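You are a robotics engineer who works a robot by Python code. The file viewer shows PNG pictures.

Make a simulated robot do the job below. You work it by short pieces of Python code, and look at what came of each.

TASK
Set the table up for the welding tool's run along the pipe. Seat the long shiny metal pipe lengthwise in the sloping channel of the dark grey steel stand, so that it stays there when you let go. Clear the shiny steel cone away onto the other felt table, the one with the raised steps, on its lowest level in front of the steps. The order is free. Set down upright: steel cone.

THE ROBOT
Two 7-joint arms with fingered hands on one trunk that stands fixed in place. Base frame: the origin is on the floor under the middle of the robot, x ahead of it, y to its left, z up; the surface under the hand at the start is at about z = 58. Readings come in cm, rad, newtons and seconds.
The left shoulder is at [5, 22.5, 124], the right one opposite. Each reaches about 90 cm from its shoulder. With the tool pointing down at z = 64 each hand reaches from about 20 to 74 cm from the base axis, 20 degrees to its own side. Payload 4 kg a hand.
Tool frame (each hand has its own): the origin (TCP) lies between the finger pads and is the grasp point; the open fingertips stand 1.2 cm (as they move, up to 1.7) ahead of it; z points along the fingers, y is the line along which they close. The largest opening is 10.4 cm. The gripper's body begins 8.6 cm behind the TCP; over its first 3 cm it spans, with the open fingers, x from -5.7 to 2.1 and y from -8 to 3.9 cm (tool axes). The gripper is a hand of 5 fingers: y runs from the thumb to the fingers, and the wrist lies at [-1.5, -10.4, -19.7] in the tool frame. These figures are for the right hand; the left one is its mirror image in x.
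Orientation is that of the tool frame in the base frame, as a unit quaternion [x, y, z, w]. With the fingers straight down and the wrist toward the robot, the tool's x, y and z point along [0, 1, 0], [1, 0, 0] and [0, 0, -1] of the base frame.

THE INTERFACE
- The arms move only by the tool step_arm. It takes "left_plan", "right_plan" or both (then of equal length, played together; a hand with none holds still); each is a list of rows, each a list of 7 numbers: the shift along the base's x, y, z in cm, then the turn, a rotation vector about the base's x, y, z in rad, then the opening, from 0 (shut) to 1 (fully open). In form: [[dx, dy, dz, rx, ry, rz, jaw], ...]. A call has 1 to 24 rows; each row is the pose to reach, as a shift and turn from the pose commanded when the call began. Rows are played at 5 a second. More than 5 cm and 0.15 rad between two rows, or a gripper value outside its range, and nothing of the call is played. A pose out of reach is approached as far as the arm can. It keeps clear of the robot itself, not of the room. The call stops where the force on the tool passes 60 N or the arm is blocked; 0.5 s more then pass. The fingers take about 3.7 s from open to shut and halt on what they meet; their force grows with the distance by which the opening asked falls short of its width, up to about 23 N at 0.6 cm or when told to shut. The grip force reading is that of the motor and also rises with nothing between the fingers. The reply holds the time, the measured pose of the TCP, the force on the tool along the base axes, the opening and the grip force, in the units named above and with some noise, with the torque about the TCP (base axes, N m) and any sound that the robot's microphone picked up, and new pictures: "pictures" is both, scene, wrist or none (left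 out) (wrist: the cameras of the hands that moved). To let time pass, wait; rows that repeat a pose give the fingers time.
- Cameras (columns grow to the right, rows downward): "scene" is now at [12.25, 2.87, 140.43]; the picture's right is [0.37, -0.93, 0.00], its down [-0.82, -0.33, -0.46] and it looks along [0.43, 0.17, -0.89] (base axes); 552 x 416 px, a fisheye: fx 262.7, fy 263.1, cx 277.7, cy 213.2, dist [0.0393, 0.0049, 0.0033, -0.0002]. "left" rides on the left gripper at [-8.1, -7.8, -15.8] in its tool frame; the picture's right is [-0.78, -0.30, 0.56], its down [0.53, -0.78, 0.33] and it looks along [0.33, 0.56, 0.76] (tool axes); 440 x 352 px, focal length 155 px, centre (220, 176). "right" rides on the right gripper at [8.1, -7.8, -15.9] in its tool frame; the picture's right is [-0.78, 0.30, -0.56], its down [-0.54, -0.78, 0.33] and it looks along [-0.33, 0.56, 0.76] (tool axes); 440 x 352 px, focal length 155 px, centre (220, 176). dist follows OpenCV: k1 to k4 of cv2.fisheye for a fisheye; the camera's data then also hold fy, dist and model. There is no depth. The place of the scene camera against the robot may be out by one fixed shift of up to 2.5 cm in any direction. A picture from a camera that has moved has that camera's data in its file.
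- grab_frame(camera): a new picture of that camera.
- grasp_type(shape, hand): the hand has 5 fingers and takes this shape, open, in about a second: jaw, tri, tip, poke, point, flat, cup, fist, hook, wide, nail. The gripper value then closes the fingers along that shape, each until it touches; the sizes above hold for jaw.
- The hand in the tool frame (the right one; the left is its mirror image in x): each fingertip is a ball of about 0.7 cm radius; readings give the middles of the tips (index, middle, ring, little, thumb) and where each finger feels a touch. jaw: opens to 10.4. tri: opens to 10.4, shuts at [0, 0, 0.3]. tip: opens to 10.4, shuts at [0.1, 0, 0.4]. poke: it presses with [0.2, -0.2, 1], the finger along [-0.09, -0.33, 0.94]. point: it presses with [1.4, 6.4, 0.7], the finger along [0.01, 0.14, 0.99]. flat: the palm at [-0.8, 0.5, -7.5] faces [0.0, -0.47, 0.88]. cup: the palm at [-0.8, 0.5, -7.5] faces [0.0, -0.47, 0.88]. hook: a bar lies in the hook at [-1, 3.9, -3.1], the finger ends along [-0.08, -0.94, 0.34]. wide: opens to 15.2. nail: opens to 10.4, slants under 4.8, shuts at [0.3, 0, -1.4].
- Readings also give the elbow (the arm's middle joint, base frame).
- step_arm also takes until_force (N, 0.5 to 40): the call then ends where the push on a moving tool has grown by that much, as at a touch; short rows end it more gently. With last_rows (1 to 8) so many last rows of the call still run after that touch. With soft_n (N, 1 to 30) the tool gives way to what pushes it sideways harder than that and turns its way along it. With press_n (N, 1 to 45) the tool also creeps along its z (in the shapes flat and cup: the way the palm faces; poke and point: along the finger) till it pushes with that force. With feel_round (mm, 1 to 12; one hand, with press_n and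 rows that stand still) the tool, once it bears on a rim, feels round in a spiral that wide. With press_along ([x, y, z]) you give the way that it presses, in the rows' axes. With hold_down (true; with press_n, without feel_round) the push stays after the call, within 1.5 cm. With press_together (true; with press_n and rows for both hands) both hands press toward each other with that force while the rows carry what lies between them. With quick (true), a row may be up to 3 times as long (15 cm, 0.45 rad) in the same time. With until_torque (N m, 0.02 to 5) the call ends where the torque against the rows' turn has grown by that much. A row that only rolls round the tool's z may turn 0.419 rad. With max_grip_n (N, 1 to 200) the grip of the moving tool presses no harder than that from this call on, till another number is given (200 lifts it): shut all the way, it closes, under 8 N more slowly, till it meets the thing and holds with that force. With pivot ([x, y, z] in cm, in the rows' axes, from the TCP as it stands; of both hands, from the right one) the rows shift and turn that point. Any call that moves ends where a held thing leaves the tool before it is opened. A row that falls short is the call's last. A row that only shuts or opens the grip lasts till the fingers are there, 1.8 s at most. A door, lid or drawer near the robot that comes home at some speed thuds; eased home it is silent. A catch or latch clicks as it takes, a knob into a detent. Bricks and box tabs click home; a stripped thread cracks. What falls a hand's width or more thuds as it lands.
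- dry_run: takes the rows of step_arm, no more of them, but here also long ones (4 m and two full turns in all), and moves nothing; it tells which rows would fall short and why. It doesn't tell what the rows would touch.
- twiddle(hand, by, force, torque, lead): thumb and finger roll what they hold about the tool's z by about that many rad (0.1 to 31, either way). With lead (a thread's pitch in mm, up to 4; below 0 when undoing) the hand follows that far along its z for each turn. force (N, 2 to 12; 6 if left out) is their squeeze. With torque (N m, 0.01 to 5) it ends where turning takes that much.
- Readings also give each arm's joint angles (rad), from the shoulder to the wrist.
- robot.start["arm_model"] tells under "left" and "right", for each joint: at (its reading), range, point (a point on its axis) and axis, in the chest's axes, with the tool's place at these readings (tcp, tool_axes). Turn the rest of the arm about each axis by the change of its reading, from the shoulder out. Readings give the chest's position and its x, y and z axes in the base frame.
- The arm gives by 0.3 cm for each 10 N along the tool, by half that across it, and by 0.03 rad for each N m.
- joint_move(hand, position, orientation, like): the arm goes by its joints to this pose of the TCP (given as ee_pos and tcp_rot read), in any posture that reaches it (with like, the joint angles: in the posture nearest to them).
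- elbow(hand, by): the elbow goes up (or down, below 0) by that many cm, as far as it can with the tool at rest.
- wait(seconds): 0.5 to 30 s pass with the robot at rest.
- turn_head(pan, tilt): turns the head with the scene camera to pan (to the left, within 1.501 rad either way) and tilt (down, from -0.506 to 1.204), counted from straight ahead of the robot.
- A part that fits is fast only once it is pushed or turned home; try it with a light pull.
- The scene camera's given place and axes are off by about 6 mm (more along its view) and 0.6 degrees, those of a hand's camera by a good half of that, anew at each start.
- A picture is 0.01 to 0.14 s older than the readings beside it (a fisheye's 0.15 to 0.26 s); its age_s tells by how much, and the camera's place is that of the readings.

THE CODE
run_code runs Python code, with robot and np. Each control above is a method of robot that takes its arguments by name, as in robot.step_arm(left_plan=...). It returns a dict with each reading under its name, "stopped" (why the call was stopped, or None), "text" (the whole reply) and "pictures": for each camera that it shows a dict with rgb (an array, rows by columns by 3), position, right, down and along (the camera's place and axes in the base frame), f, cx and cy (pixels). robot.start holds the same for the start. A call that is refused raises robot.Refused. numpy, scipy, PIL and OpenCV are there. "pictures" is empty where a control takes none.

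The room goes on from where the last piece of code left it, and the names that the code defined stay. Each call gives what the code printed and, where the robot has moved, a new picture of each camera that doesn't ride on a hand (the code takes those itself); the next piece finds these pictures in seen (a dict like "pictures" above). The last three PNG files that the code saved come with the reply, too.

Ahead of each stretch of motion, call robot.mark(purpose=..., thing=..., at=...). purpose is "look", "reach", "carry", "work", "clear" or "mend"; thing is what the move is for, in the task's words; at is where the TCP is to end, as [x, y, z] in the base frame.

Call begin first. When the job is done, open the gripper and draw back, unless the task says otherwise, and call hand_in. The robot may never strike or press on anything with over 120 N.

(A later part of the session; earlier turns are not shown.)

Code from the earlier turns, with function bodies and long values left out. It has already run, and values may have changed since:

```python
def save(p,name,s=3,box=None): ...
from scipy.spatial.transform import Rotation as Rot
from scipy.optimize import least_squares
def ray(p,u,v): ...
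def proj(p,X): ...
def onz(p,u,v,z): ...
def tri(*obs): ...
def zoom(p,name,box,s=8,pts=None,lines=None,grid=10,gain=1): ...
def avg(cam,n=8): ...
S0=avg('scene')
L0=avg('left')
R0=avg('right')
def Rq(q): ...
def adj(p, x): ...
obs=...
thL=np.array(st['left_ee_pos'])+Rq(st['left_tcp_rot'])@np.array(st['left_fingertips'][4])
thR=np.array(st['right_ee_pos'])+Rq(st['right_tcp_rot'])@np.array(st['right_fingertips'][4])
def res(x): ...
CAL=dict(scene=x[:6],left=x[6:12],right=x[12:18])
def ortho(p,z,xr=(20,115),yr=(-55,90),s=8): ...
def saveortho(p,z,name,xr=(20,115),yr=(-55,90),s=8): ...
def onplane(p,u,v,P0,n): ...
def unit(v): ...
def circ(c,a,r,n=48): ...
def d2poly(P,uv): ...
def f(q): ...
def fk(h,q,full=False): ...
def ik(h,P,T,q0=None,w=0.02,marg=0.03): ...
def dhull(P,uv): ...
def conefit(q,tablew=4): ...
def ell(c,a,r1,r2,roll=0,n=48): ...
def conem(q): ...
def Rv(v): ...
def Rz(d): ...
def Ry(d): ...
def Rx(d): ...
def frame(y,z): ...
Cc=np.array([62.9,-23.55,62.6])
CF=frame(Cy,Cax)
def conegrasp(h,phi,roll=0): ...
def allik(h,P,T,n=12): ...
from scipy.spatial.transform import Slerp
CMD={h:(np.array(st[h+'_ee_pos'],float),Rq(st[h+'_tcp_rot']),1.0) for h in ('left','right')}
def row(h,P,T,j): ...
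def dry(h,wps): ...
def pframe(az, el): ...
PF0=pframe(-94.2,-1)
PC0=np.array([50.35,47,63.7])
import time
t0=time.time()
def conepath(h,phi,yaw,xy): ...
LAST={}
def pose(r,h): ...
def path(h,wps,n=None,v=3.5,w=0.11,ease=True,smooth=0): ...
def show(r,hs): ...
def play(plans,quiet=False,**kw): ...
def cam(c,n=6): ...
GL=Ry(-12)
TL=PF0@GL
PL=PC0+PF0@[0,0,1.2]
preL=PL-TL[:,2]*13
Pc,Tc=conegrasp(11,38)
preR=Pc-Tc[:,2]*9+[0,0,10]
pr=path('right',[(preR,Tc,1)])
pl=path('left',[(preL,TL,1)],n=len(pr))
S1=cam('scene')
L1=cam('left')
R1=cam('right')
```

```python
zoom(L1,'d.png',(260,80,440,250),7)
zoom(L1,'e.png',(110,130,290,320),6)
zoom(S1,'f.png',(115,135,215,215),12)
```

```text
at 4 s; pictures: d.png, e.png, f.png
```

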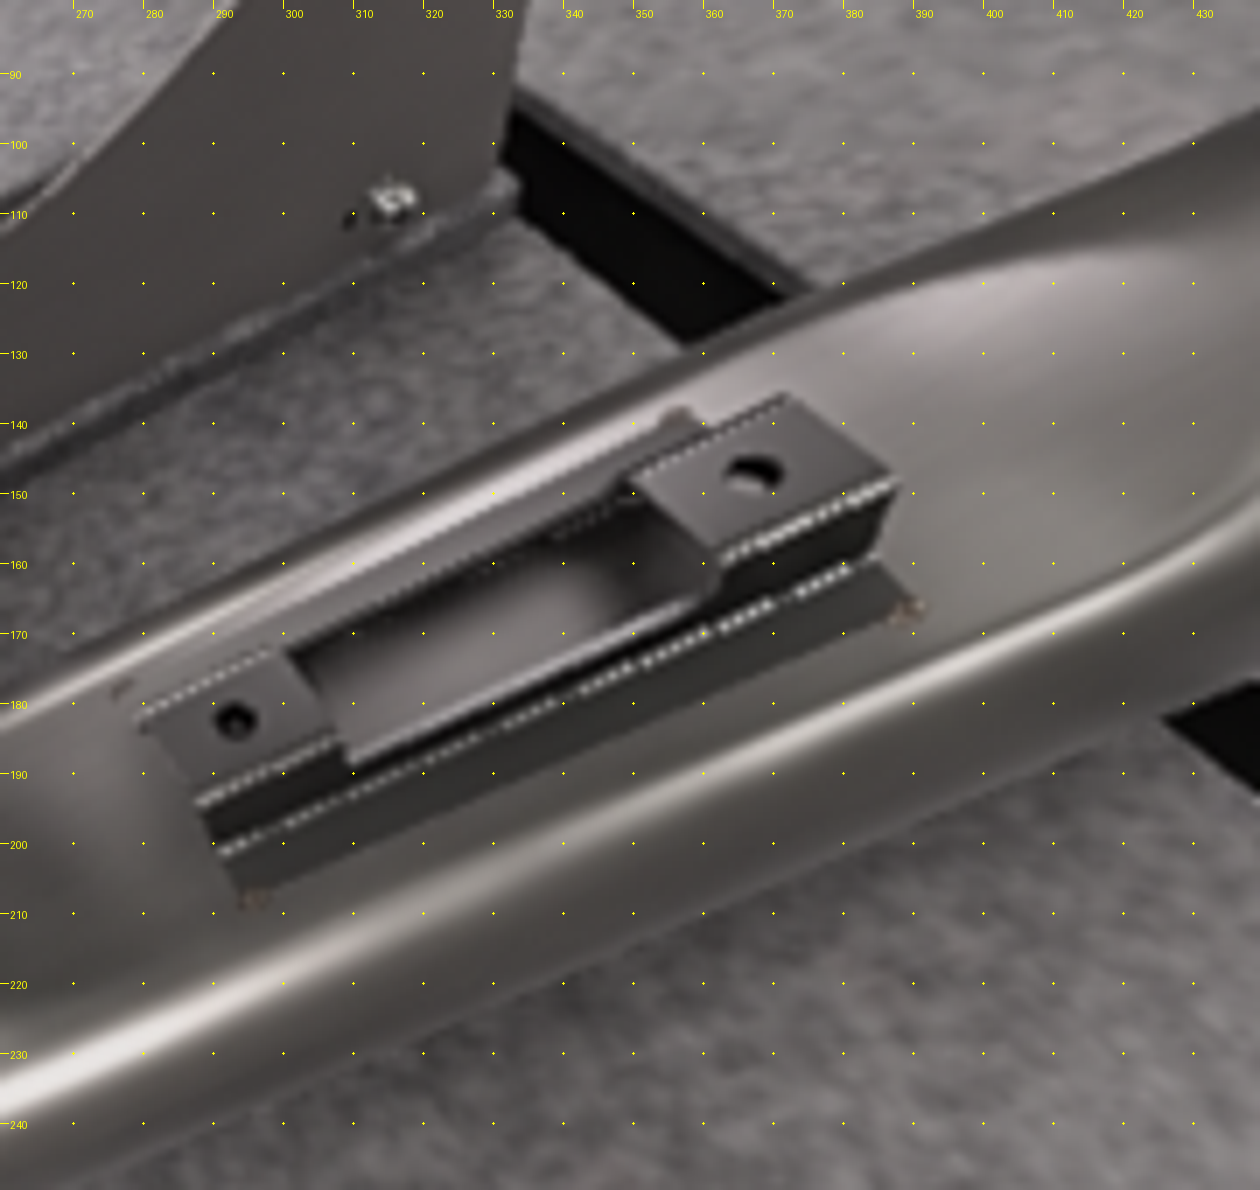

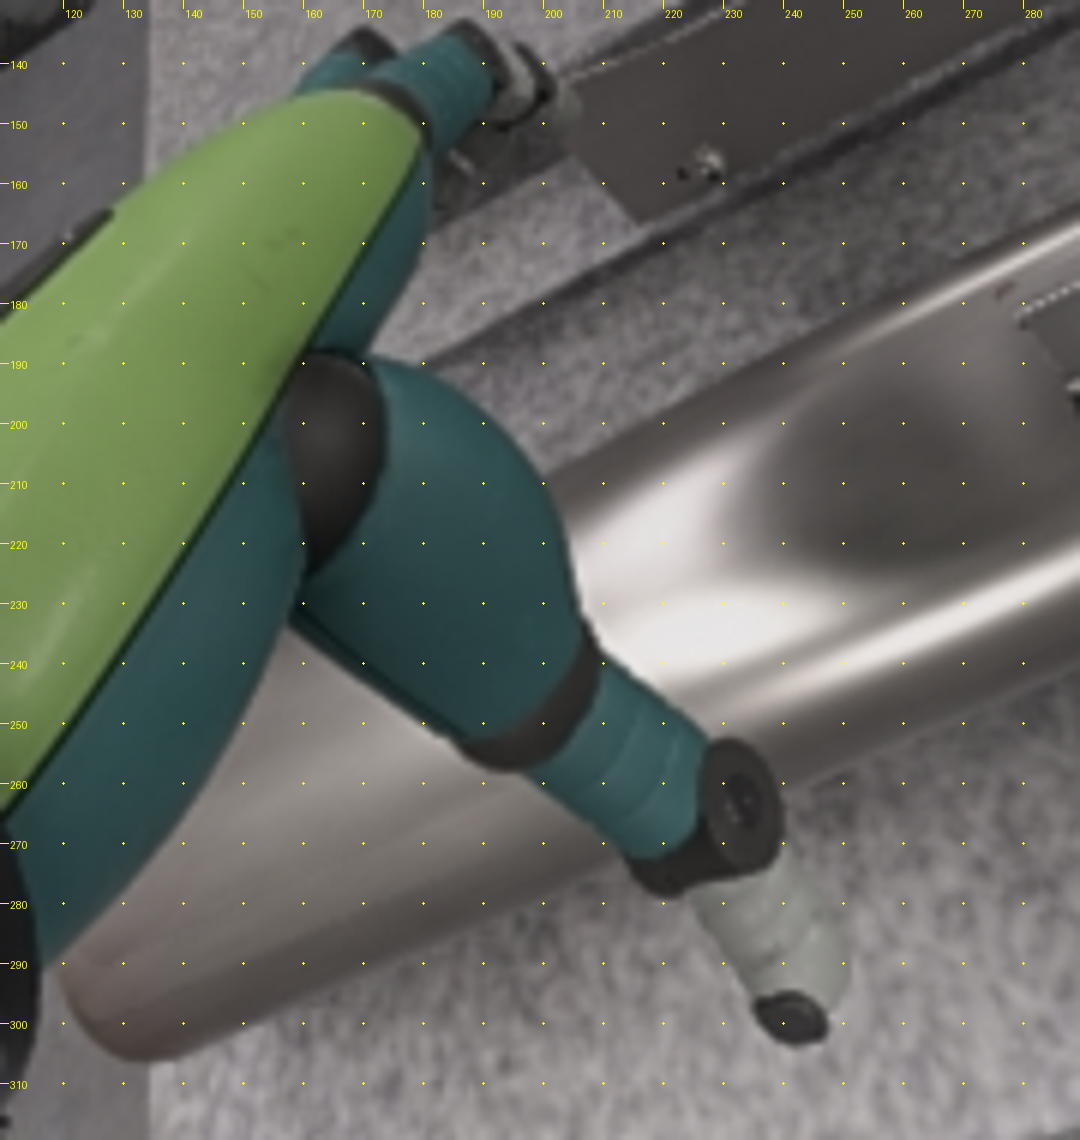

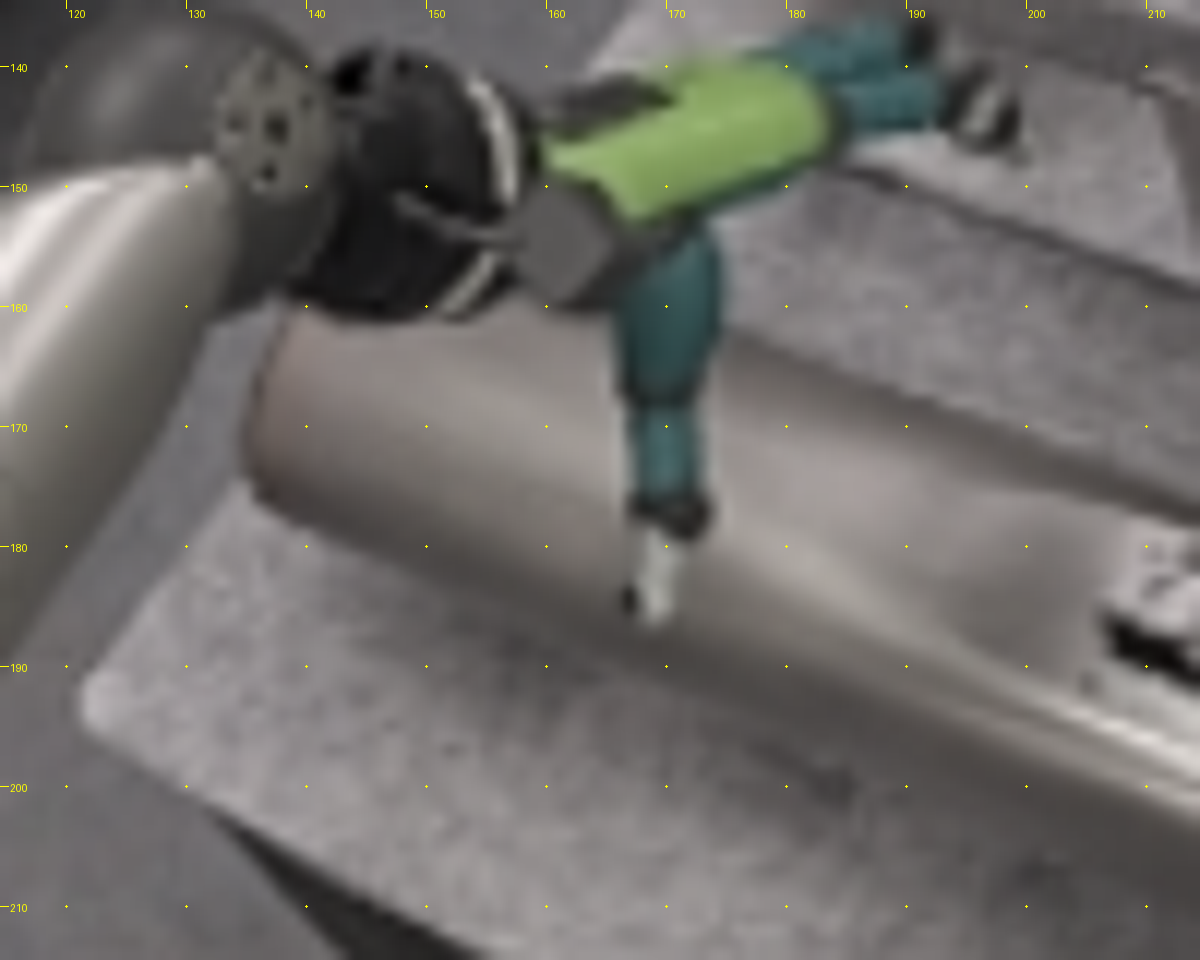

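```python
L1r=avg('left',4);R1r=avg('right',4)
cams0=dict(S=S0,L=L0,R=R0,L1=L1r,R1=R1r)
obs['standlow']['R1']=(30.8,306.5);obs['standlow2']['R1']=(44.7,315.5)
obs['standlow']['L1']=(418,69.5)
obs['hi_far']=dict(S=(423.3,151),R1=(133.3,125))
obs['hi_near']=dict(S=(429.7,161.5),R1=(146,124.8))
obs['base_far']=dict(S=(416.5,179.3),R=(225.5,186.5),R1=(163.3,155))
obs['base_near']=dict(S=(338,211.8),R=(96.5,191.6),R1=(75.5,282.5))
obs['h1']['L1']=(367.3,147);obs['h2']['L1']=(293.2,182.5)
obs['sc1']['L1']=(226.5,157);obs['sc2']['L1']=(315,108.5)
obs['w1']=dict(L=(307.3,228.5),L1=(356.3,139))
obs['w2']=dict(L=(317,258),L1=(389,167))
obs['w3']=dict(L=(252.3,236.5),L1=(277,177.8))
obs['w4']=dict(L=(257,261.7),L1=(296,208),S=(205.3,191.3))
obs['signbr']['L1']=(232.3,62);obs['signbl']['L1']=(180.5,97.5)
obs['red']['R1']=(62.5,150.5)
names=list(obs)
X0=np.array([tri(*[(cams0[c],*uv) for c,uv in obs[n].items()])[0] for n in names])
def res(x):
    c={k:adj(p,x[dict(S=0,L=6,R=12)[k[0]]:][:6]) for k,p in cams0.items()}
    X=x[18:].reshape(-1,3); r=[]
    for n,P in zip(names,X):
        for k,uv in obs[n].items(): r+=list((proj(c[k],P)[0]-uv)/(0.5 if n not in('conetip','ltfl','rtcorner','stepfr','sc1','sc2') else 1.2))
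    r+=list((proj(c['S'],thL)[0]-[214.5,155])/1.0)+list((proj(c['S'],thR)[0]-[420.5,192.7])/1.0)
    r+=list(x[:3]/1.5)+list(x[3:6]/0.008)
    for o in (6,12): r+=list(x[o:o+3]/0.25)+list(x[o+3:o+6]/0.005)
    return np.array(r)
sol=least_squares(res,np.r_[CAL['scene'],CAL['left'],CAL['right'],X0.ravel()],loss='soft_l1',max_nfev=40); x=sol.x
print(x[:18].reshape(3,6),np.sqrt(np.mean(sol.fun**2)),np.abs(sol.fun).max())
LM=dict(zip(names,x[18:].reshape(-1,3)))
for n,P in LM.items(): print(n,P)
CAL=dict(scene=x[:6],left=x[6:12],right=x[12:18])
S=adj(S0,CAL['scene']);L=adj(L0,CAL['left']);R=adj(R0,CAL['right']);L1=adj(L1r,CAL['left']);R1=adj(R1r,CAL['right']);S1=cam('scene')
sil=[(S,178,163),(S,190,168),(S,145,180),(S,160,186.3),(S,170,190.5),(S,262,231.3),(S,275,204.5),
     (L,175,239),(L,230,230.3),(L,290,220),(L,350,210.8),(L,380,206.8),(L,170,279.3),(L,230,276),(L,290,272.5),(L,376,268),(L,400,266.7),
     (L1,202,208),(L1,240,190),(L1,145,304.5),(L1,180,289),(L1,210,275),(L1,250,258),(L1,285,243),(L1,426,182),(L1,438,176.5),(L1,438,96.5)]
ends=[(L,0,158.8,262),(L,0,161,246),(L,0,162,276),(L1,0,120,294),(L1,0,125,303),(L1,0,133,306.5),(S,0,134.5,171),(S,0,137.5,162),(S,0,136,176.5),(L,1,415,238),(L,1,421.5,256),(L,1,400,215),(S,1,281,217),(S,1,277,228),(S,1,274,220)]
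def pipem(q):
    A=np.array([q[0],q[7],q[1]]);B=np.array([q[2],q[8],q[3]]);a=unit(B-A)
    return [ell(A,a,q[4],q[4]*q[6],n=96),ell(B,a,q[5],q[5]*q[6],n=96)]
def f(q,wr):
    C=pipem(q);r=[]
    for p,u,v in sil: r.append(dhull(proj(p,np.r_[C[0],C[1]]) if p is not S else proj(p,np.concatenate([C[0]*t+C[1]*(1-t) for t in np.clip((onz(S,u,v,64)[1]-16)/60+np.array([-.1,0,.1]),0,1)])),(u,v)))
    for p,i,u,v in ends: r.append(d2poly(proj(p,C[i]),np.array([u,v]))*(1 if i==0 else 0.4))
    r.append((q[6]-1)*wr);return r
for wr in (1000,1):
    s=least_squares(f,[52.5,64,48.2,63.5,6.1,4.9,1,76,16],args=(wr,));print(s.x,s.fun)
```

```text
[[ 0.21  -2.041 -0.706 -0.007  0.007  0.002]
 [-0.201  0.136  0.183 -0.006 -0.005  0.002]
 [-0.023  0.011  0.029  0.003 -0.001 -0.001]] 0.4527679408525382 1.8468140263522628
standlow [61.64   5.662 60.003]
standlow2 [58.293  2.376 60.091]
rtcorner [104.062  13.676  58.176]
signbr [97.293 30.37  65.081]
signbl [98.518 51.069 65.186]
signtl [99.143 50.425 90.339]
signtr [99.061 30.19  89.823]
stepfr [71.752 24.348 64.544]
stepbr [102.183  22.108  64.592]
red [150.126  20.951  48.135]
sbl [149.208  22.727  37.429]
sbr [148.152   1.784  36.606]
b1 [158.908  -4.258  37.538]
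b2 [188.484  -6.37   37.233]
boxbl [195.959  26.135  36.292]
h1 [49.175 31.146 71.083]
h2 [49.875 40.525 70.842]
sc1 [66.943 47.278 61.966]
sc2 [65.527 24.787 61.736]
ptip [65.395 21.151 79.011]
conetip [ 49.068 -35.888  61.722]
hi_far [ 94.097 -27.247  71.092]
hi_near [ 90.026 -30.7    71.311]
base_far [ 90.193 -30.471  58.562]
base_near [62.096 -1.8   58.624]
w1 [51.631 29.692 68.904]
w2 [46.458 30.086 68.841]
w3 [52.563 41.526 68.644]
w4 [47.319 41.892 68.627]
[52.083 63.279 48.121 63.785  6.254  4.848  1.    75.079 16.397] [-0.571 -0.396 -1.556 -1.807 -1.946 -0.143  0.138  0.358  0.2    0.826  0.367 -0.455 -0.854 -0.552 -0.45   0.212  0.353 -0.021 -0.026  0.952  0.637
 -0.287  0.009  0.154  0.212 -0.066 -0.273  1.659  1.163  0.489  1.307  1.208  1.304  0.704  0.692  0.679  0.185  0.295  0.44   0.282  0.043  0.279
 -0.048]
[52.195 63.668 48.098 64.14   6.328  4.863  0.763 75.741 16.238] [-0.598 -0.405 -0.815 -1.071 -1.214  0.525  0.249 -0.071 -0.167  0.527  0.136 -0.653 -0.92  -0.706 -0.692 -0.155 -0.05  -0.056 -0.011  1.242  0.904
 -0.042  0.227  0.348  0.31   0.023  0.24   0.191  1.513  0.214  0.362  0.321  0.218  0.044  0.39   0.015  0.31   0.432  0.441  0.283  0.117  0.653
 -0.237]
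at 4 s; pictures: none, as the robot has not moved
```

```python
def pipem(q):
    A=np.array([q[0],q[7],q[1]]);B=np.array([q[2],q[8],q[3]]);a=unit(B-A)
    return [ell(A,a,q[4],q[6],n=96),ell(B,a,q[5],q[9],n=96)]
def f2(q,wt):
    return f(q,0)+[(q[1]-q[6]-58)*wt,(q[3]-q[9]-58)*wt]
for wt in (3,0):
    s=least_squares(f2,[52.2,63.3,48.1,63.5,6.2,4.9,5,76,16,5.3],args=(wt,));print(s.x,np.sqrt(np.mean(s.fun**2)))
C=pipem(s.x);Cs=[C[0]*t+C[1]*(1-t) for t in np.linspace(0,1,9)]
zoom(S1,'a.png',(120,140,295,245),8,lines=Cs,grid=0,gain=1.3);zoom(L,'b.png',(150,195,430,295),5,lines=Cs,grid=0,gain=1.3);zoom(L1,'c.png',(110,80,440,320),4,lines=Cs,grid=0,gain=1.3)
```

```text
[52.282 63.291 48.117 63.539  6.376  4.848  5.109 75.971 16.479  5.447] 0.5838358269374491
[52.2   63.778 48.108 63.849  6.323  4.858  4.62  75.809 16.379  4.569] 0.5263825945374239
at 4 s; pictures: a.png, b.png, c.png
```

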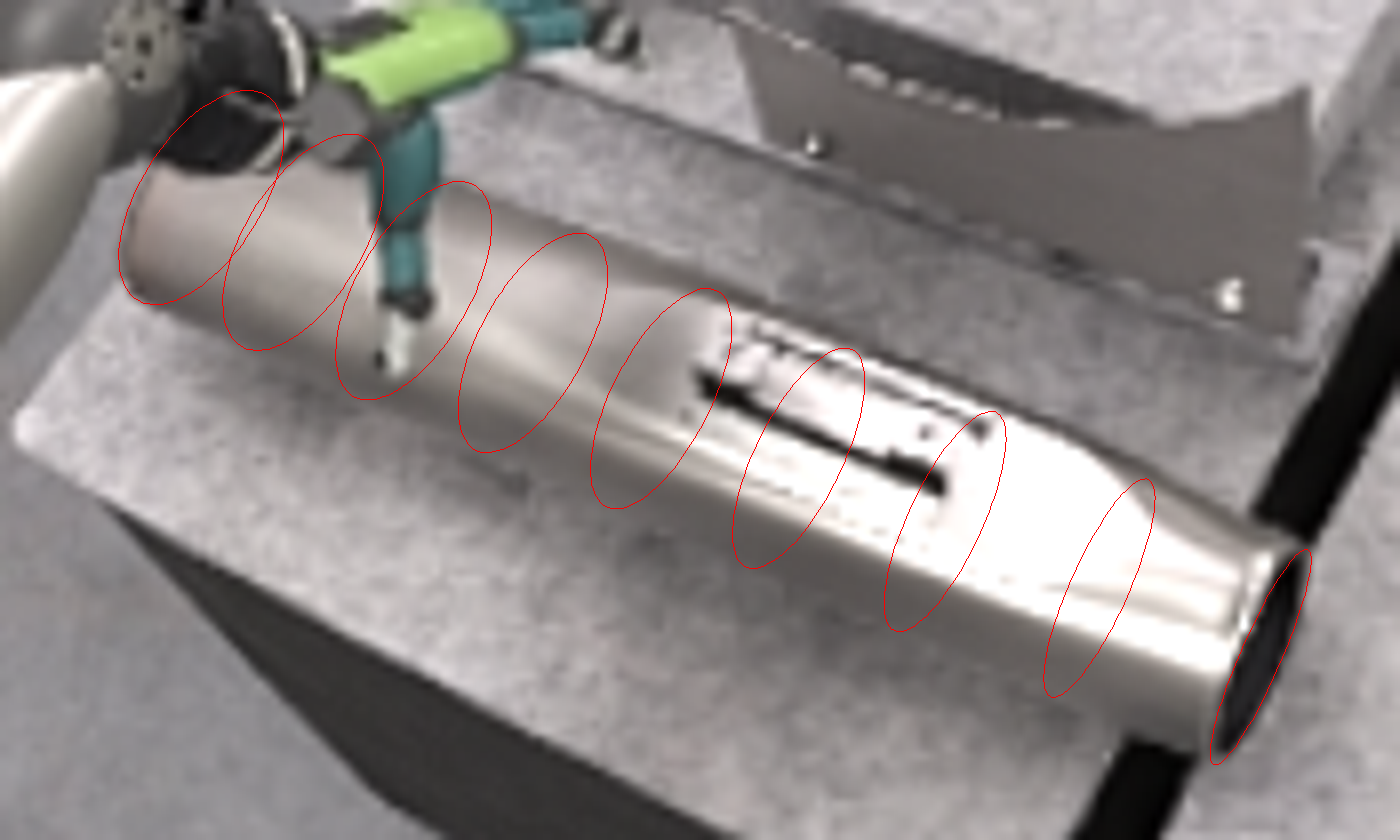

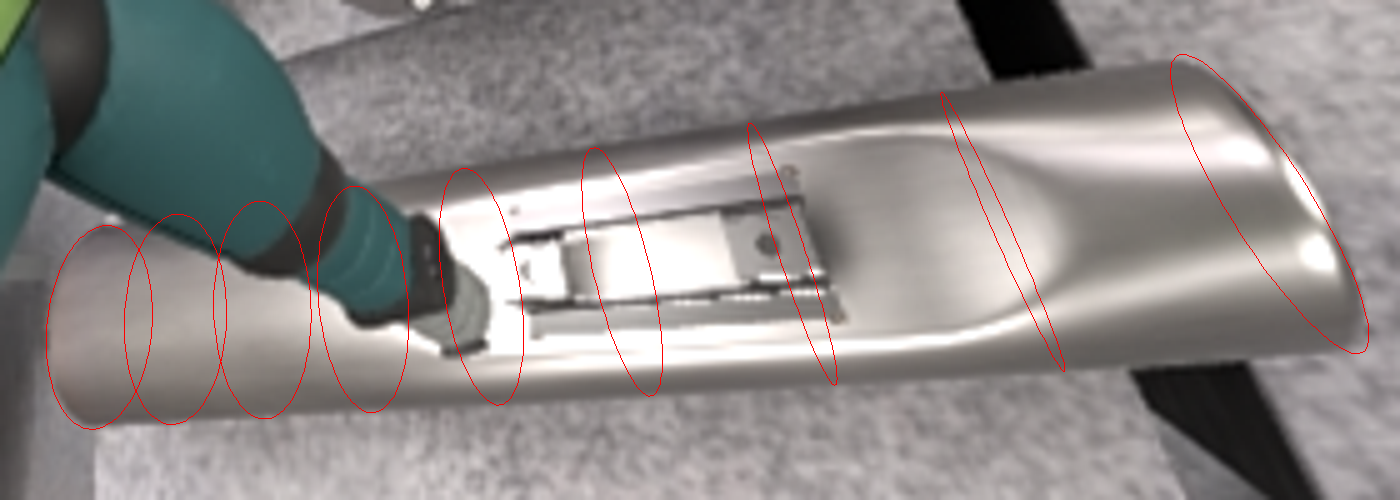

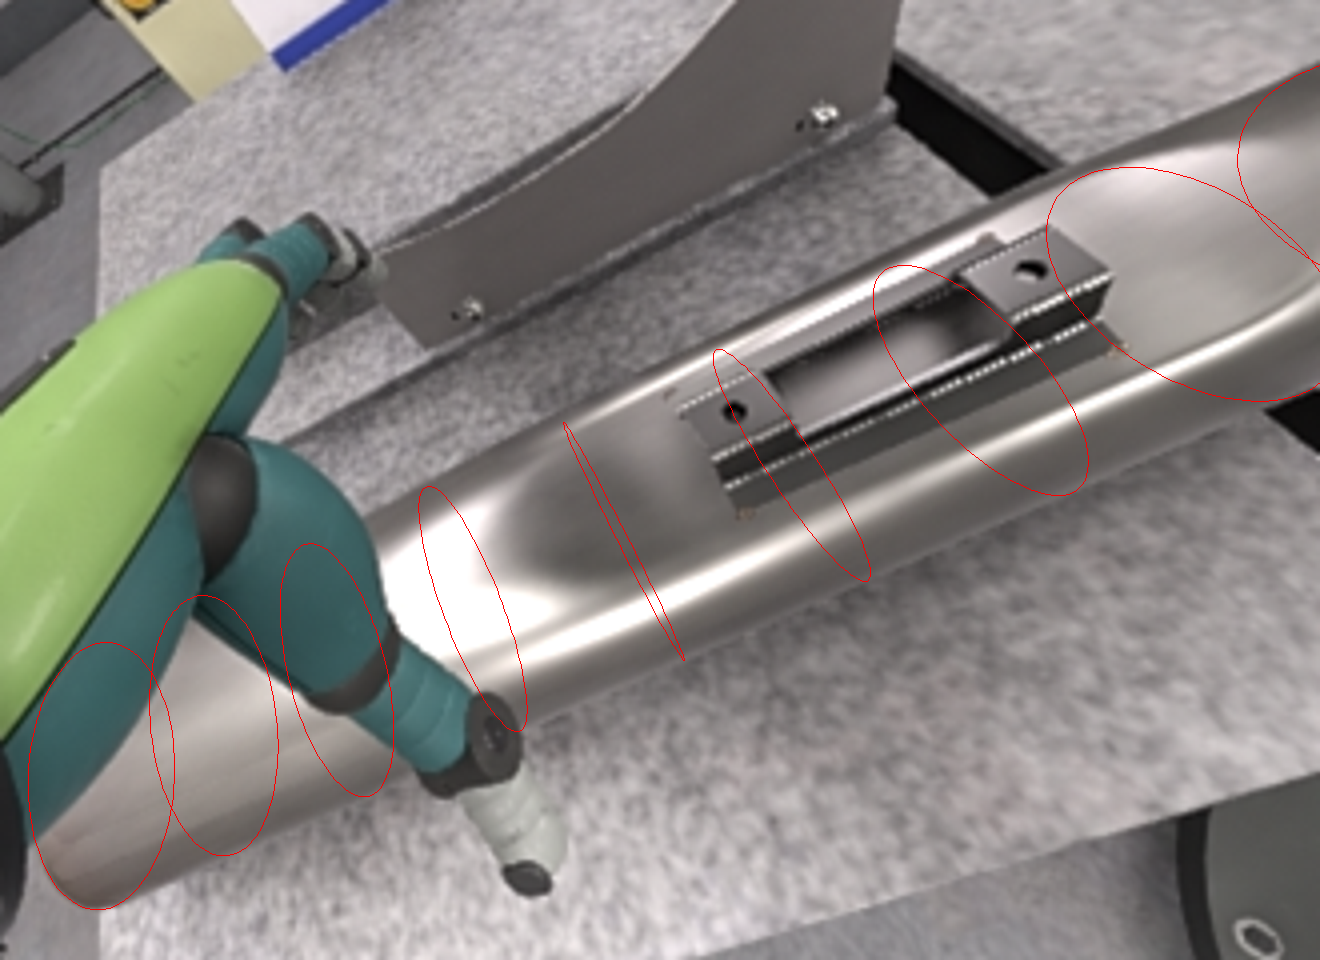

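```python
PF0=pframe(-93.95,0);PC0=np.array([50.15,46.15,63.3])
TL=PF0@Ry(-12);PL=np.array([50.15,45.7,61.8])
robot.mark(purpose='reach',thing='long shiny metal pipe',at=[float(v) for v in PL])
r=play(dict(left=path('left',[(PL-TL[:,2]*3.5,TL,1)],v=2.5)),quiet=True)
r=play(dict(left=path('left',[(PL,TL,0.93)],v=1)),until_force=5)
L2=cam('left');save(L2,'a.png',3)
zoom(cam('scene'),'b.png',(130,130,260,230),9,grid=0)
```

```text
t 7.5 stopped stopped in row 5 (left hand): the force on the tool changed by as much as was asked; the commanded pose now lies on the row's line, as far along as the tool got
   left_ee_pos: [50.11, 46.02, 63.15]
   left_tcp_rot: [0.727, 0.68, -0.074, 0.068]
   left_wrist_force: [-3.1, 0.3, 3.9]
   left_ft_torque: [0.05, -0.05, 0.03]
   left_grip_width: 14.45
   left_finger_force: 5.1
   left_shape: wide
   left_fingertips: [[-0.63, 7.64, -0.87], [1.18, 7.72, -0.84], [2.71, 7.4, -0.85], [4.39, 7.3, -3.3], [0.05, -7.69, -0.98]]
   left_touch: [-, -, -, [4.7, 4.81, -4.96], [0.43, -4.26, -4.01]]
   left_joint angles: [0.166, 0.621, -0.119, 0.963, 1.281, -0.691, -0.644]
   left_elbow: [11.45, 42.71, 96.01]
   left joints allow a turn about the tool's z of: [0.524, -2.269]
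   stopped in row 5 (left hand): the force on the tool changed by as much as was asked; the commanded pose now lies on the row's line, as far along as the tool got
at 7 s; pictures: scene, a.png, b.png
```

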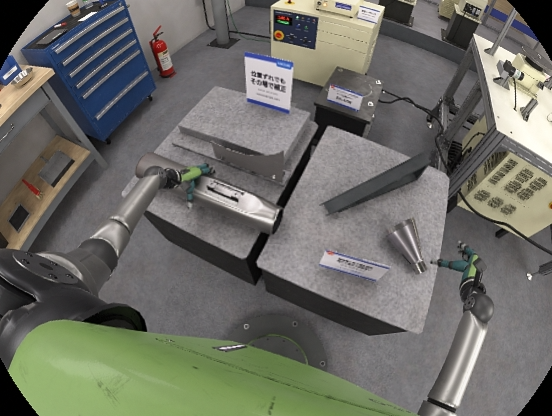

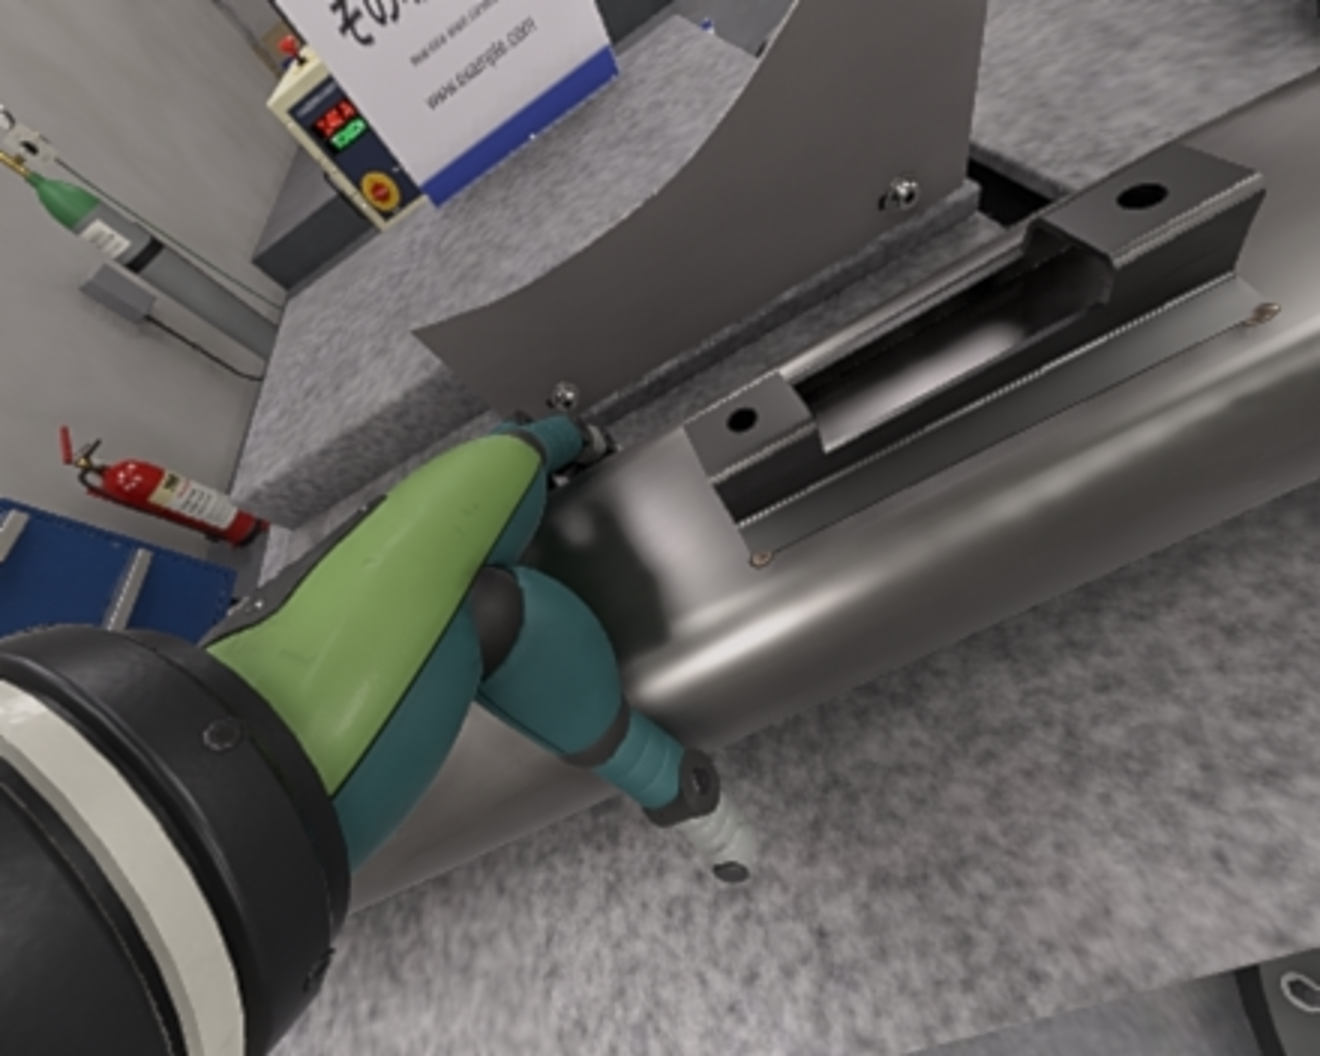

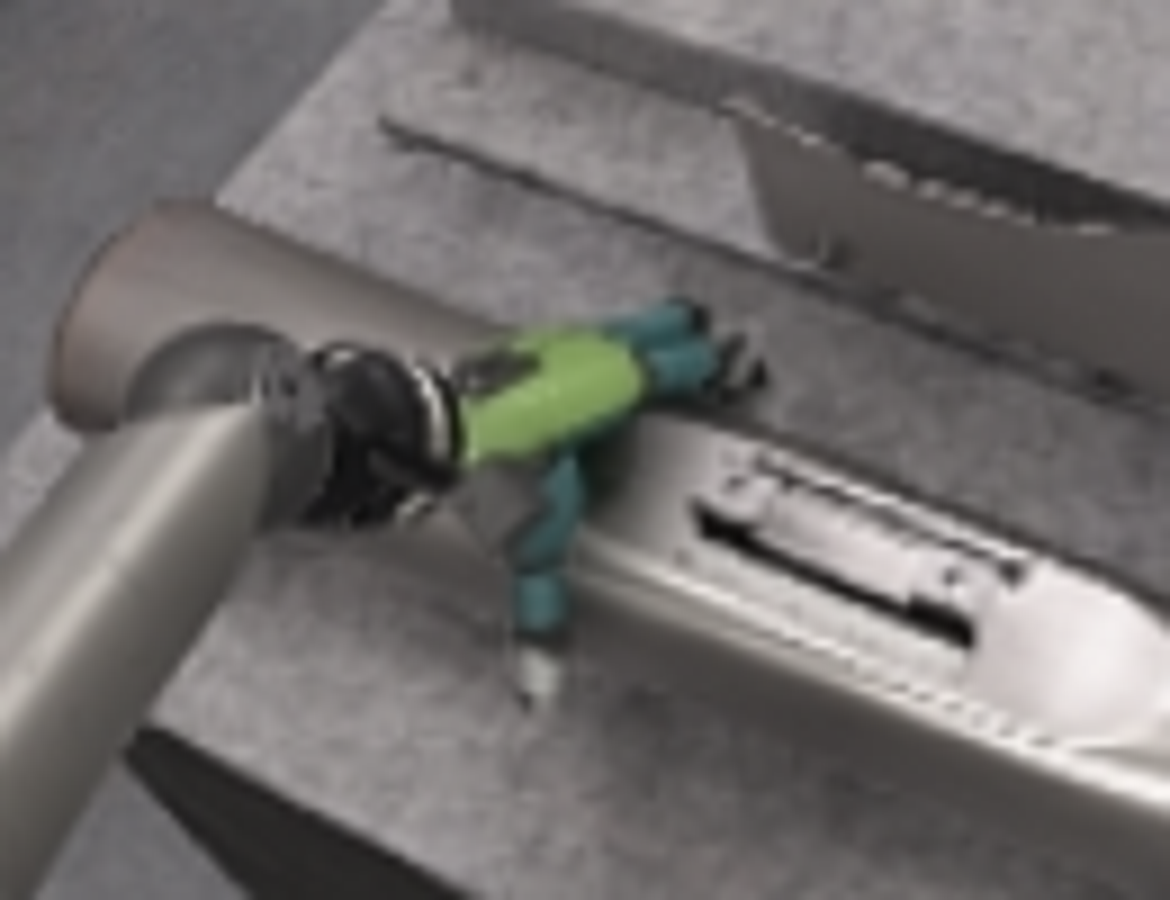

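```python
P,T,_=CMD['left'];CMD['left']=(P,TL,0.95)
Pg=P+np.array([-0.7,0,0.25])
r=play(dict(left=[(Pg,TL,0.95),(Pg,TL,0),(Pg,TL,0),(Pg,TL,0)]))
L2=cam('left');save(L2,'a.png',3)
zoom(cam('scene'),'b.png',(130,130,260,230),9,grid=0)
```

```text
t 10.6 stopped None
   left_ee_pos: [50.02, 45.99, 63.83]
   left_tcp_rot: [0.727, 0.679, -0.068, 0.076]
   left_wrist_force: [7.0, -1.1, 6.7]
   left_mean force: [7.16, -0.31, 5.87]
   left_ft_torque: [-0.04, -0.23, -0.01]
   left_grip_width: 11.69
   left_finger_force: 21.7
   left_shape: wide
   left_fingertips: [[-0.72, 6.53, -0.15], [1.05, 6.23, 0.27], [2.74, 6.72, -0.58], [4.4, 7.25, -3.25], [0.0, -5.91, 0.0]]
   left_touch: [[-0.75, 5.56, -1.94], [1.11, 5.77, 0.29], -, -, [-0.07, -5.38, -0.22]]
   left_joint angles: [0.138, 0.632, -0.105, 1.007, 1.285, -0.686, -0.628]
   left_elbow: [11.23, 43.25, 96.06]
   left joints allow a turn about the tool's z of: [0.698, -2.443]
at 11 s; pictures: scene, a.png, b.png
```

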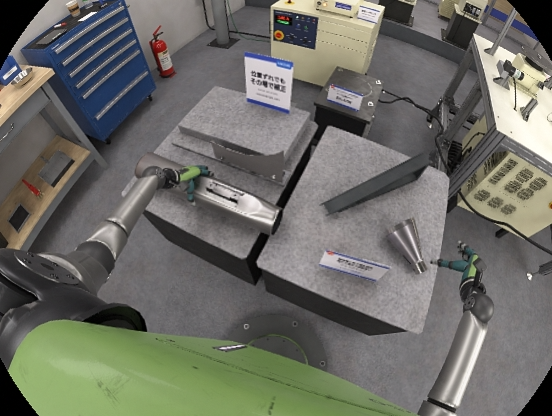

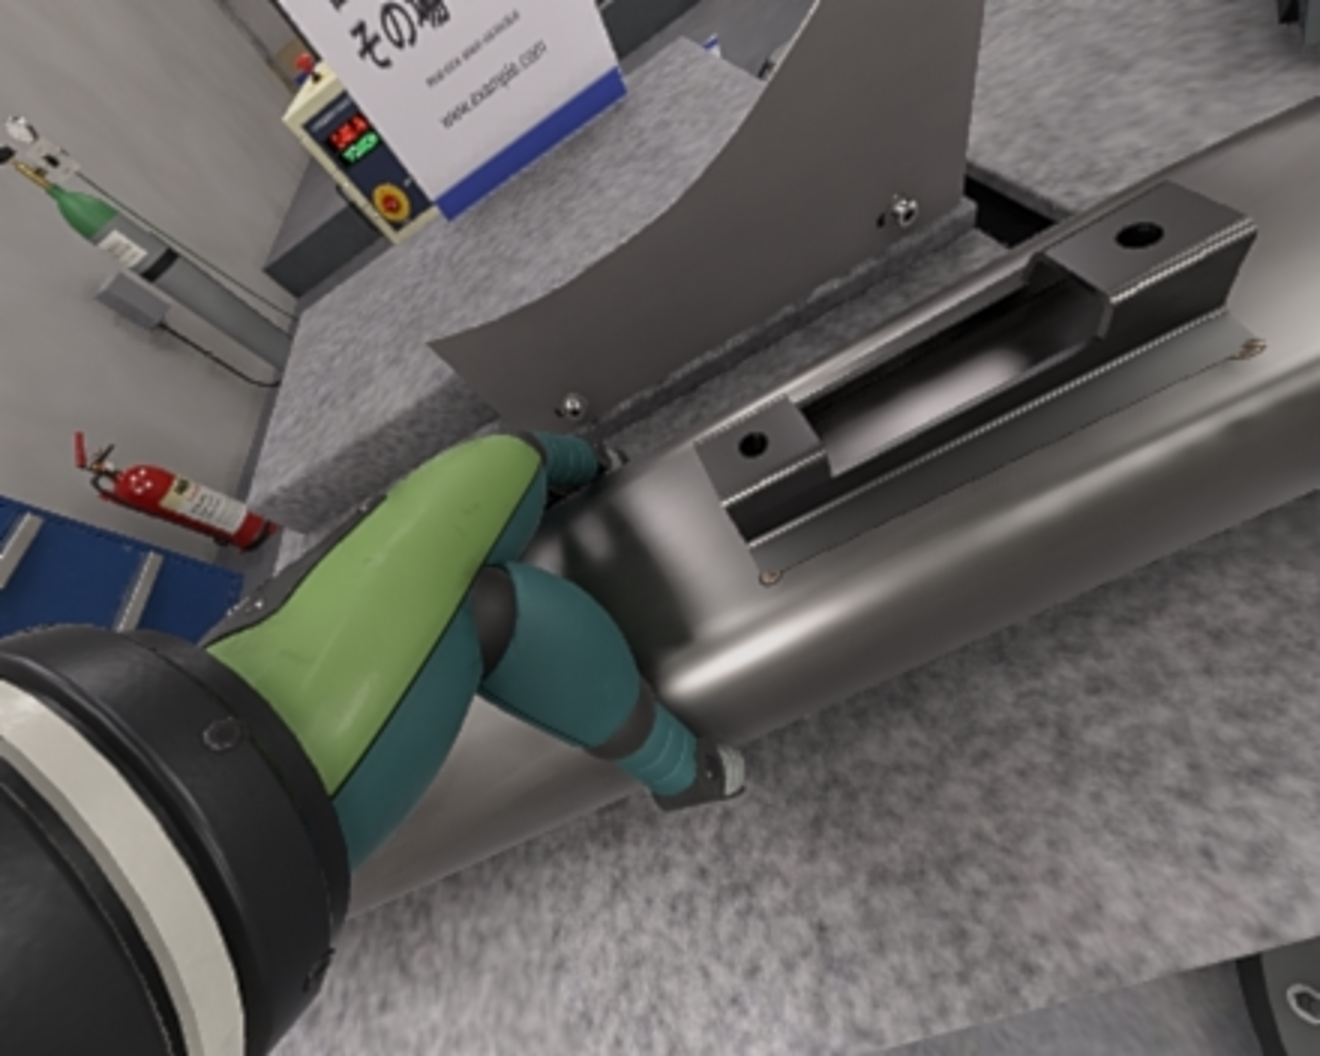

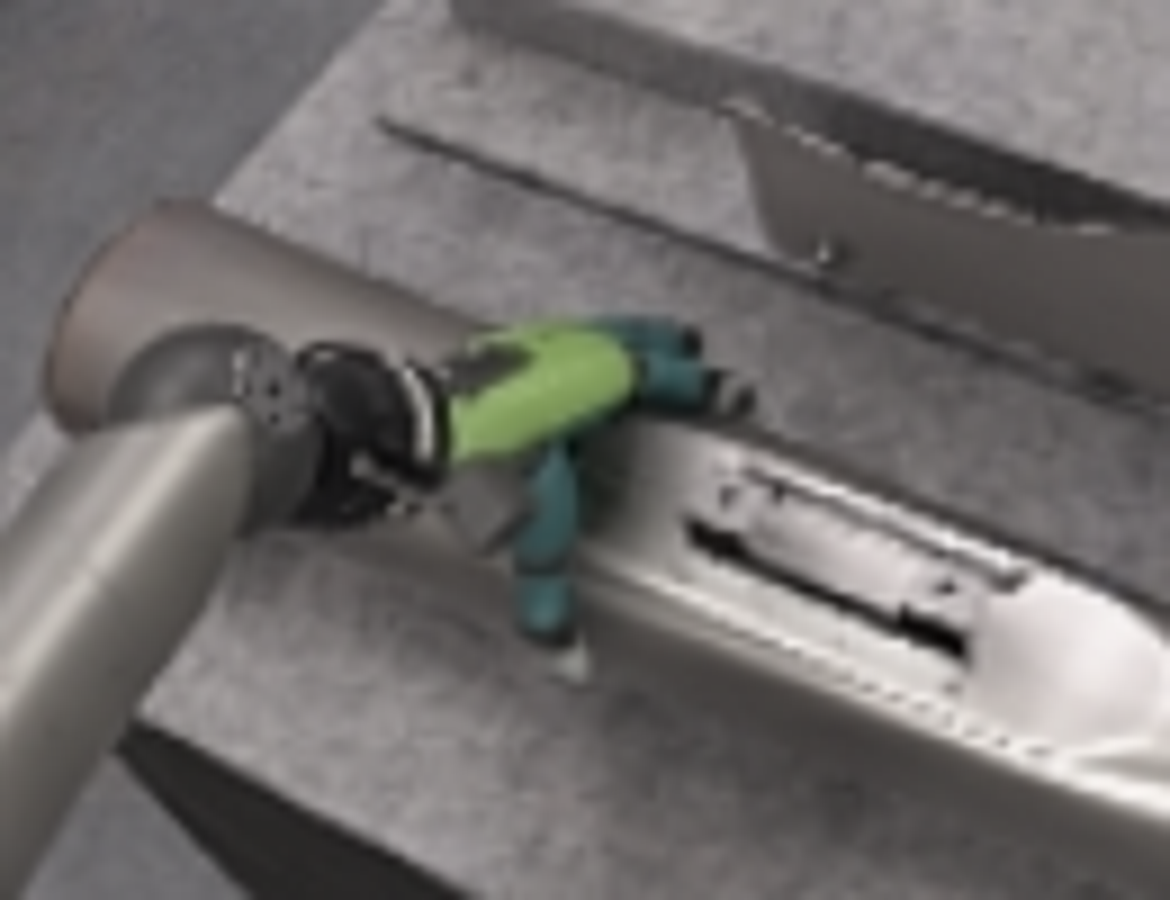

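```python
robot.mark(purpose='carry',thing='long shiny metal pipe',at=[67.5,-3.8,69.0])
Pm=np.array([50.0,45.99,63.9])
r=play(dict(left=[(Pm+[0,0,z],TL,0) for z in (0,0.5,1.1,1.8,2.5)]))
L3=cam('left');save(L3,'a.png',3)
zoom(cam('scene'),'b.png',(120,130,300,250),7,grid=0)
```

```text
t 12.1 stopped None
   left_ee_pos: [49.97, 45.92, 66.46]
   left_tcp_rot: [0.726, 0.679, -0.078, 0.071]
   left_wrist_force: [0.4, 0.5, 0.7]
   left_ft_torque: [-0.03, 0.12, -0.03]
   left_grip_width: 10.99
   left_finger_force: 23.1
   left_shape: wide
   left_fingertips: [[-0.57, 5.7, 0.28], [1.12, 5.97, 0.37], [2.65, 6.32, -0.24], [4.4, 7.25, -3.25], [0.02, -5.58, 0.13]]
   left_touch: [[-0.44, 5.28, 0.44], [1.11, 5.36, 0.45], -, -, [-0.03, -5.11, 0.32]]
   left_joint angles: [0.112, 0.677, -0.108, 1.107, 1.239, -0.733, -0.508]
   left_elbow: [9.95, 44.35, 96.88]
   left joints allow a turn about the tool's z of: [0.873, -2.618]
at 12 s; pictures: scene, a.png, b.png
```

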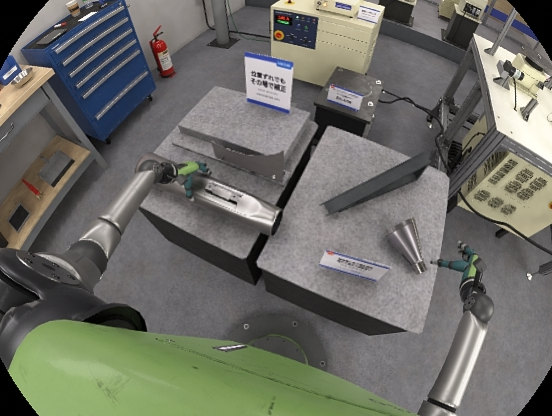

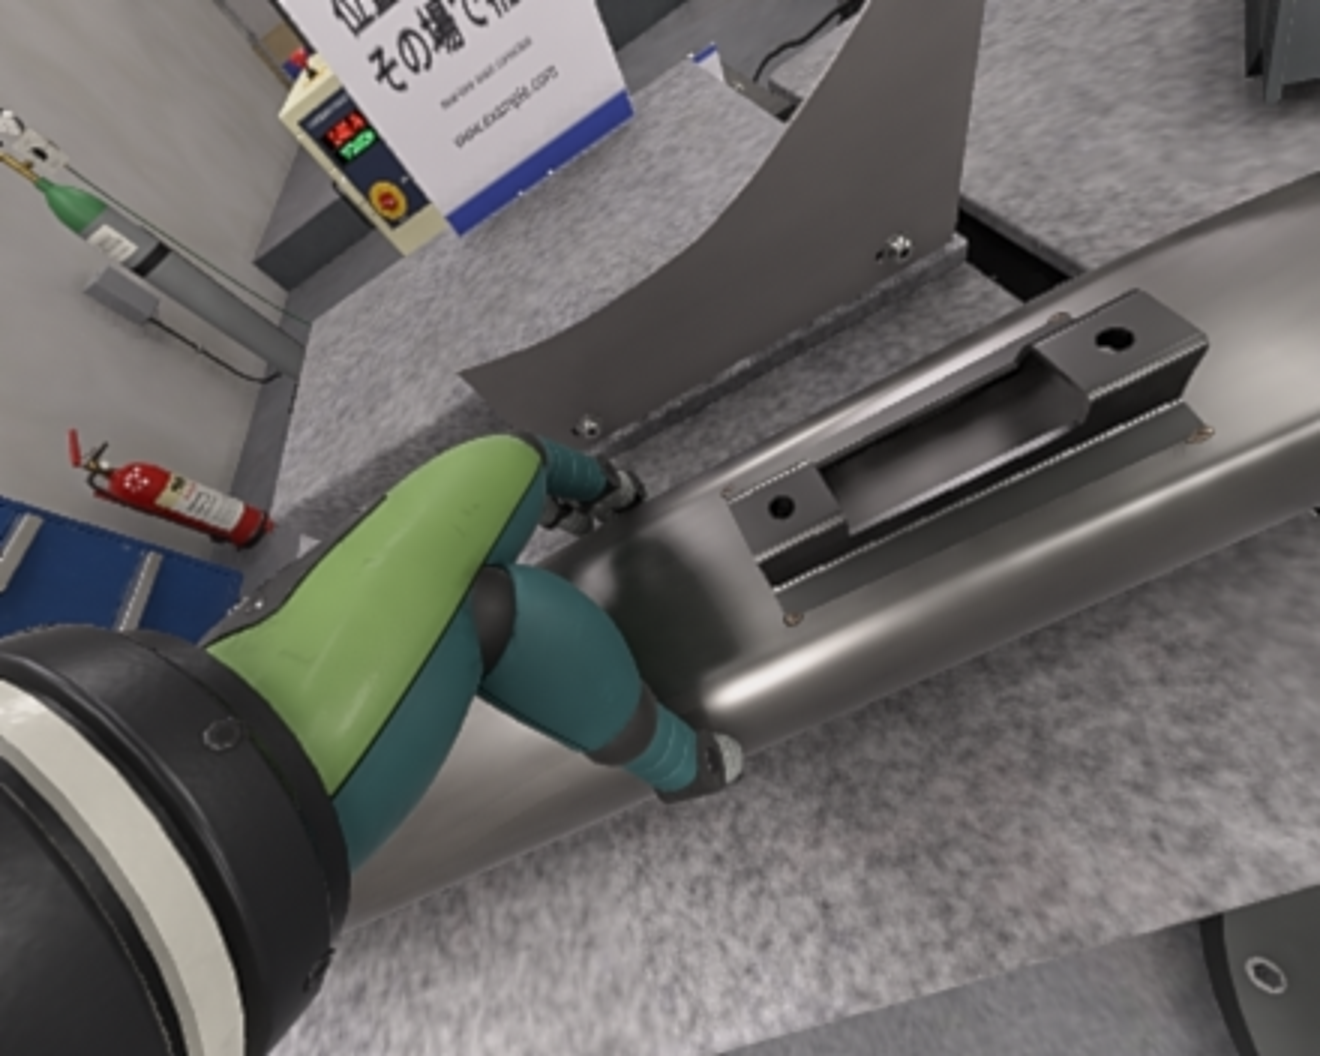

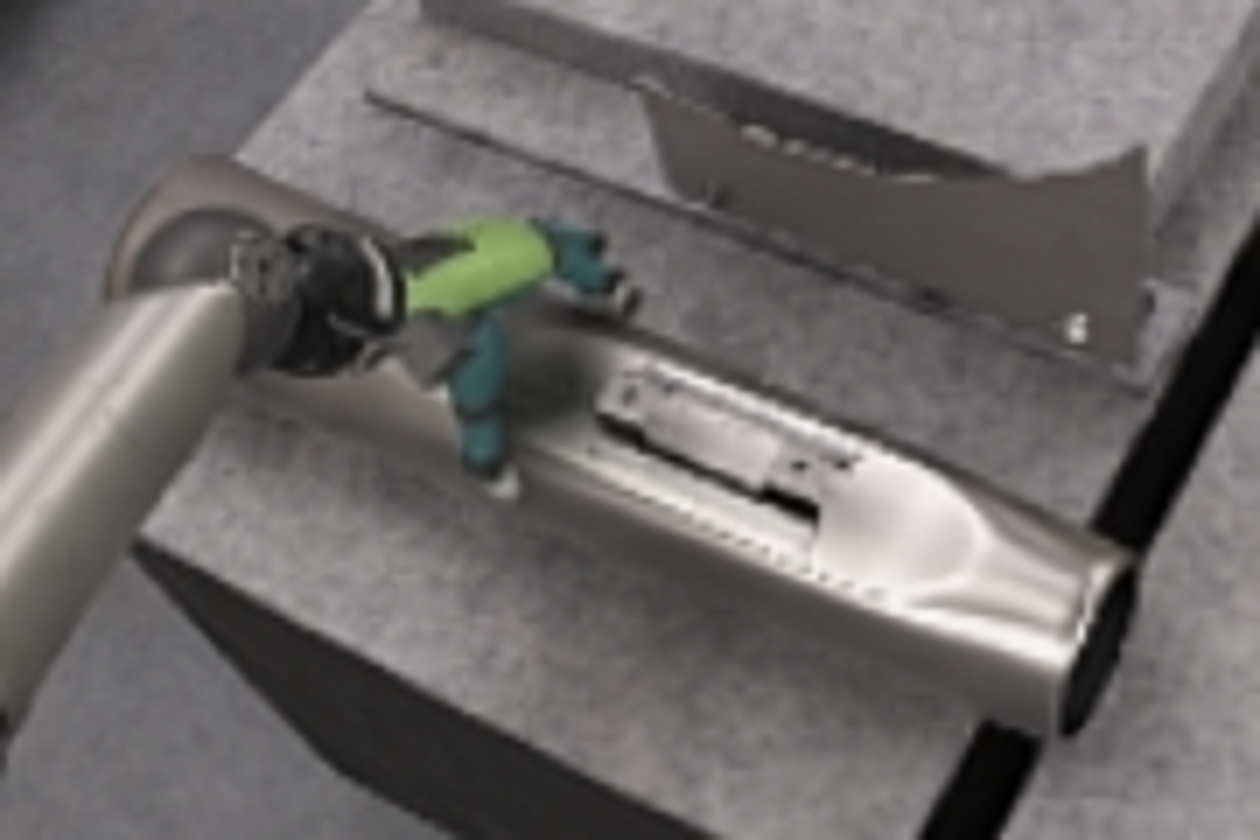

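```python
def ppt(t,dy=0,dz=0,PC=None,PF=None):
    return (PC0 if PC is None else PC)+(PF0 if PF is None else PF)@[t,dy,dz]
TL=PF0@Ry(2)
PL=ppt(11,-0.4,2.0)
dry('left',[(ppt(11,-0.4,-2.5),TL,1),(PL,TL,1),(PL+PF0@[-11,0,0],TL,1)])
robot.mark(purpose='mend',thing='long shiny metal pipe',at=[float(v) for v in PL])
P,T,_=CMD['left']
r=play(dict(left=[(P,T,1)]),quiet=True);print(r['left_grip_width'],r['left_fingertips'])
r=play(dict(left=path('left',[(ppt(9,-0.4,-3.2),TL,1),(ppt(11,-0.4,-1.8),TL,1)],v=2.2,smooth=1)))
L3=cam('left');save(L3,'a.png',3)
zoom(cam('scene'),'b.png',(120,130,300,250),7,grid=0,pts=[LM[k] for k in('h1','h2','w1','w2','w3','w4')])
```

```text
every row is in reach
left fingertips at the last pose, as now bent (base frame): [[55.4, 45.2, 60.9], [55.7, 46.9, 60.9], [56.2, 48.4, 61.6], [57.3, 49.9, 64.7], [44.2, 46.5, 61.2]]
15.18 [[-0.62, 8.2, -1.44], [1.13, 8.28, -1.26], [2.75, 8.31, -1.68], [4.61, 7.71, -3.61], [0.04, -8.39, -1.53]]
t 15.6 stopped None
   left_ee_pos: [50.56, 57.2, 65.16]
   left_tcp_rot: [0.731, 0.683, 0.012, -0.009]
   left_wrist_force: [0.3, -0.2, 0.1]
   left_ft_torque: [-0.01, 0.01, 0.01]
   left_grip_width: 15.13
   left_finger_force: 0.0
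   left_shape: wide
   left_fingertips: [[-0.62, 8.2, -1.44], [1.13, 8.28, -1.26], [2.75, 8.31, -1.68], [4.61, 7.71, -3.61], [0.04, -8.39, -1.53]]
   left_joint angles: [0.243, 0.71, -0.108, 0.824, 1.244, -0.639, -0.798]
   left_elbow: [13.4, 45.29, 98.66]
   left joints allow a turn about the tool's z of: [0.524, -2.094]
at 16 s; pictures: scene, a.png, b.png
```

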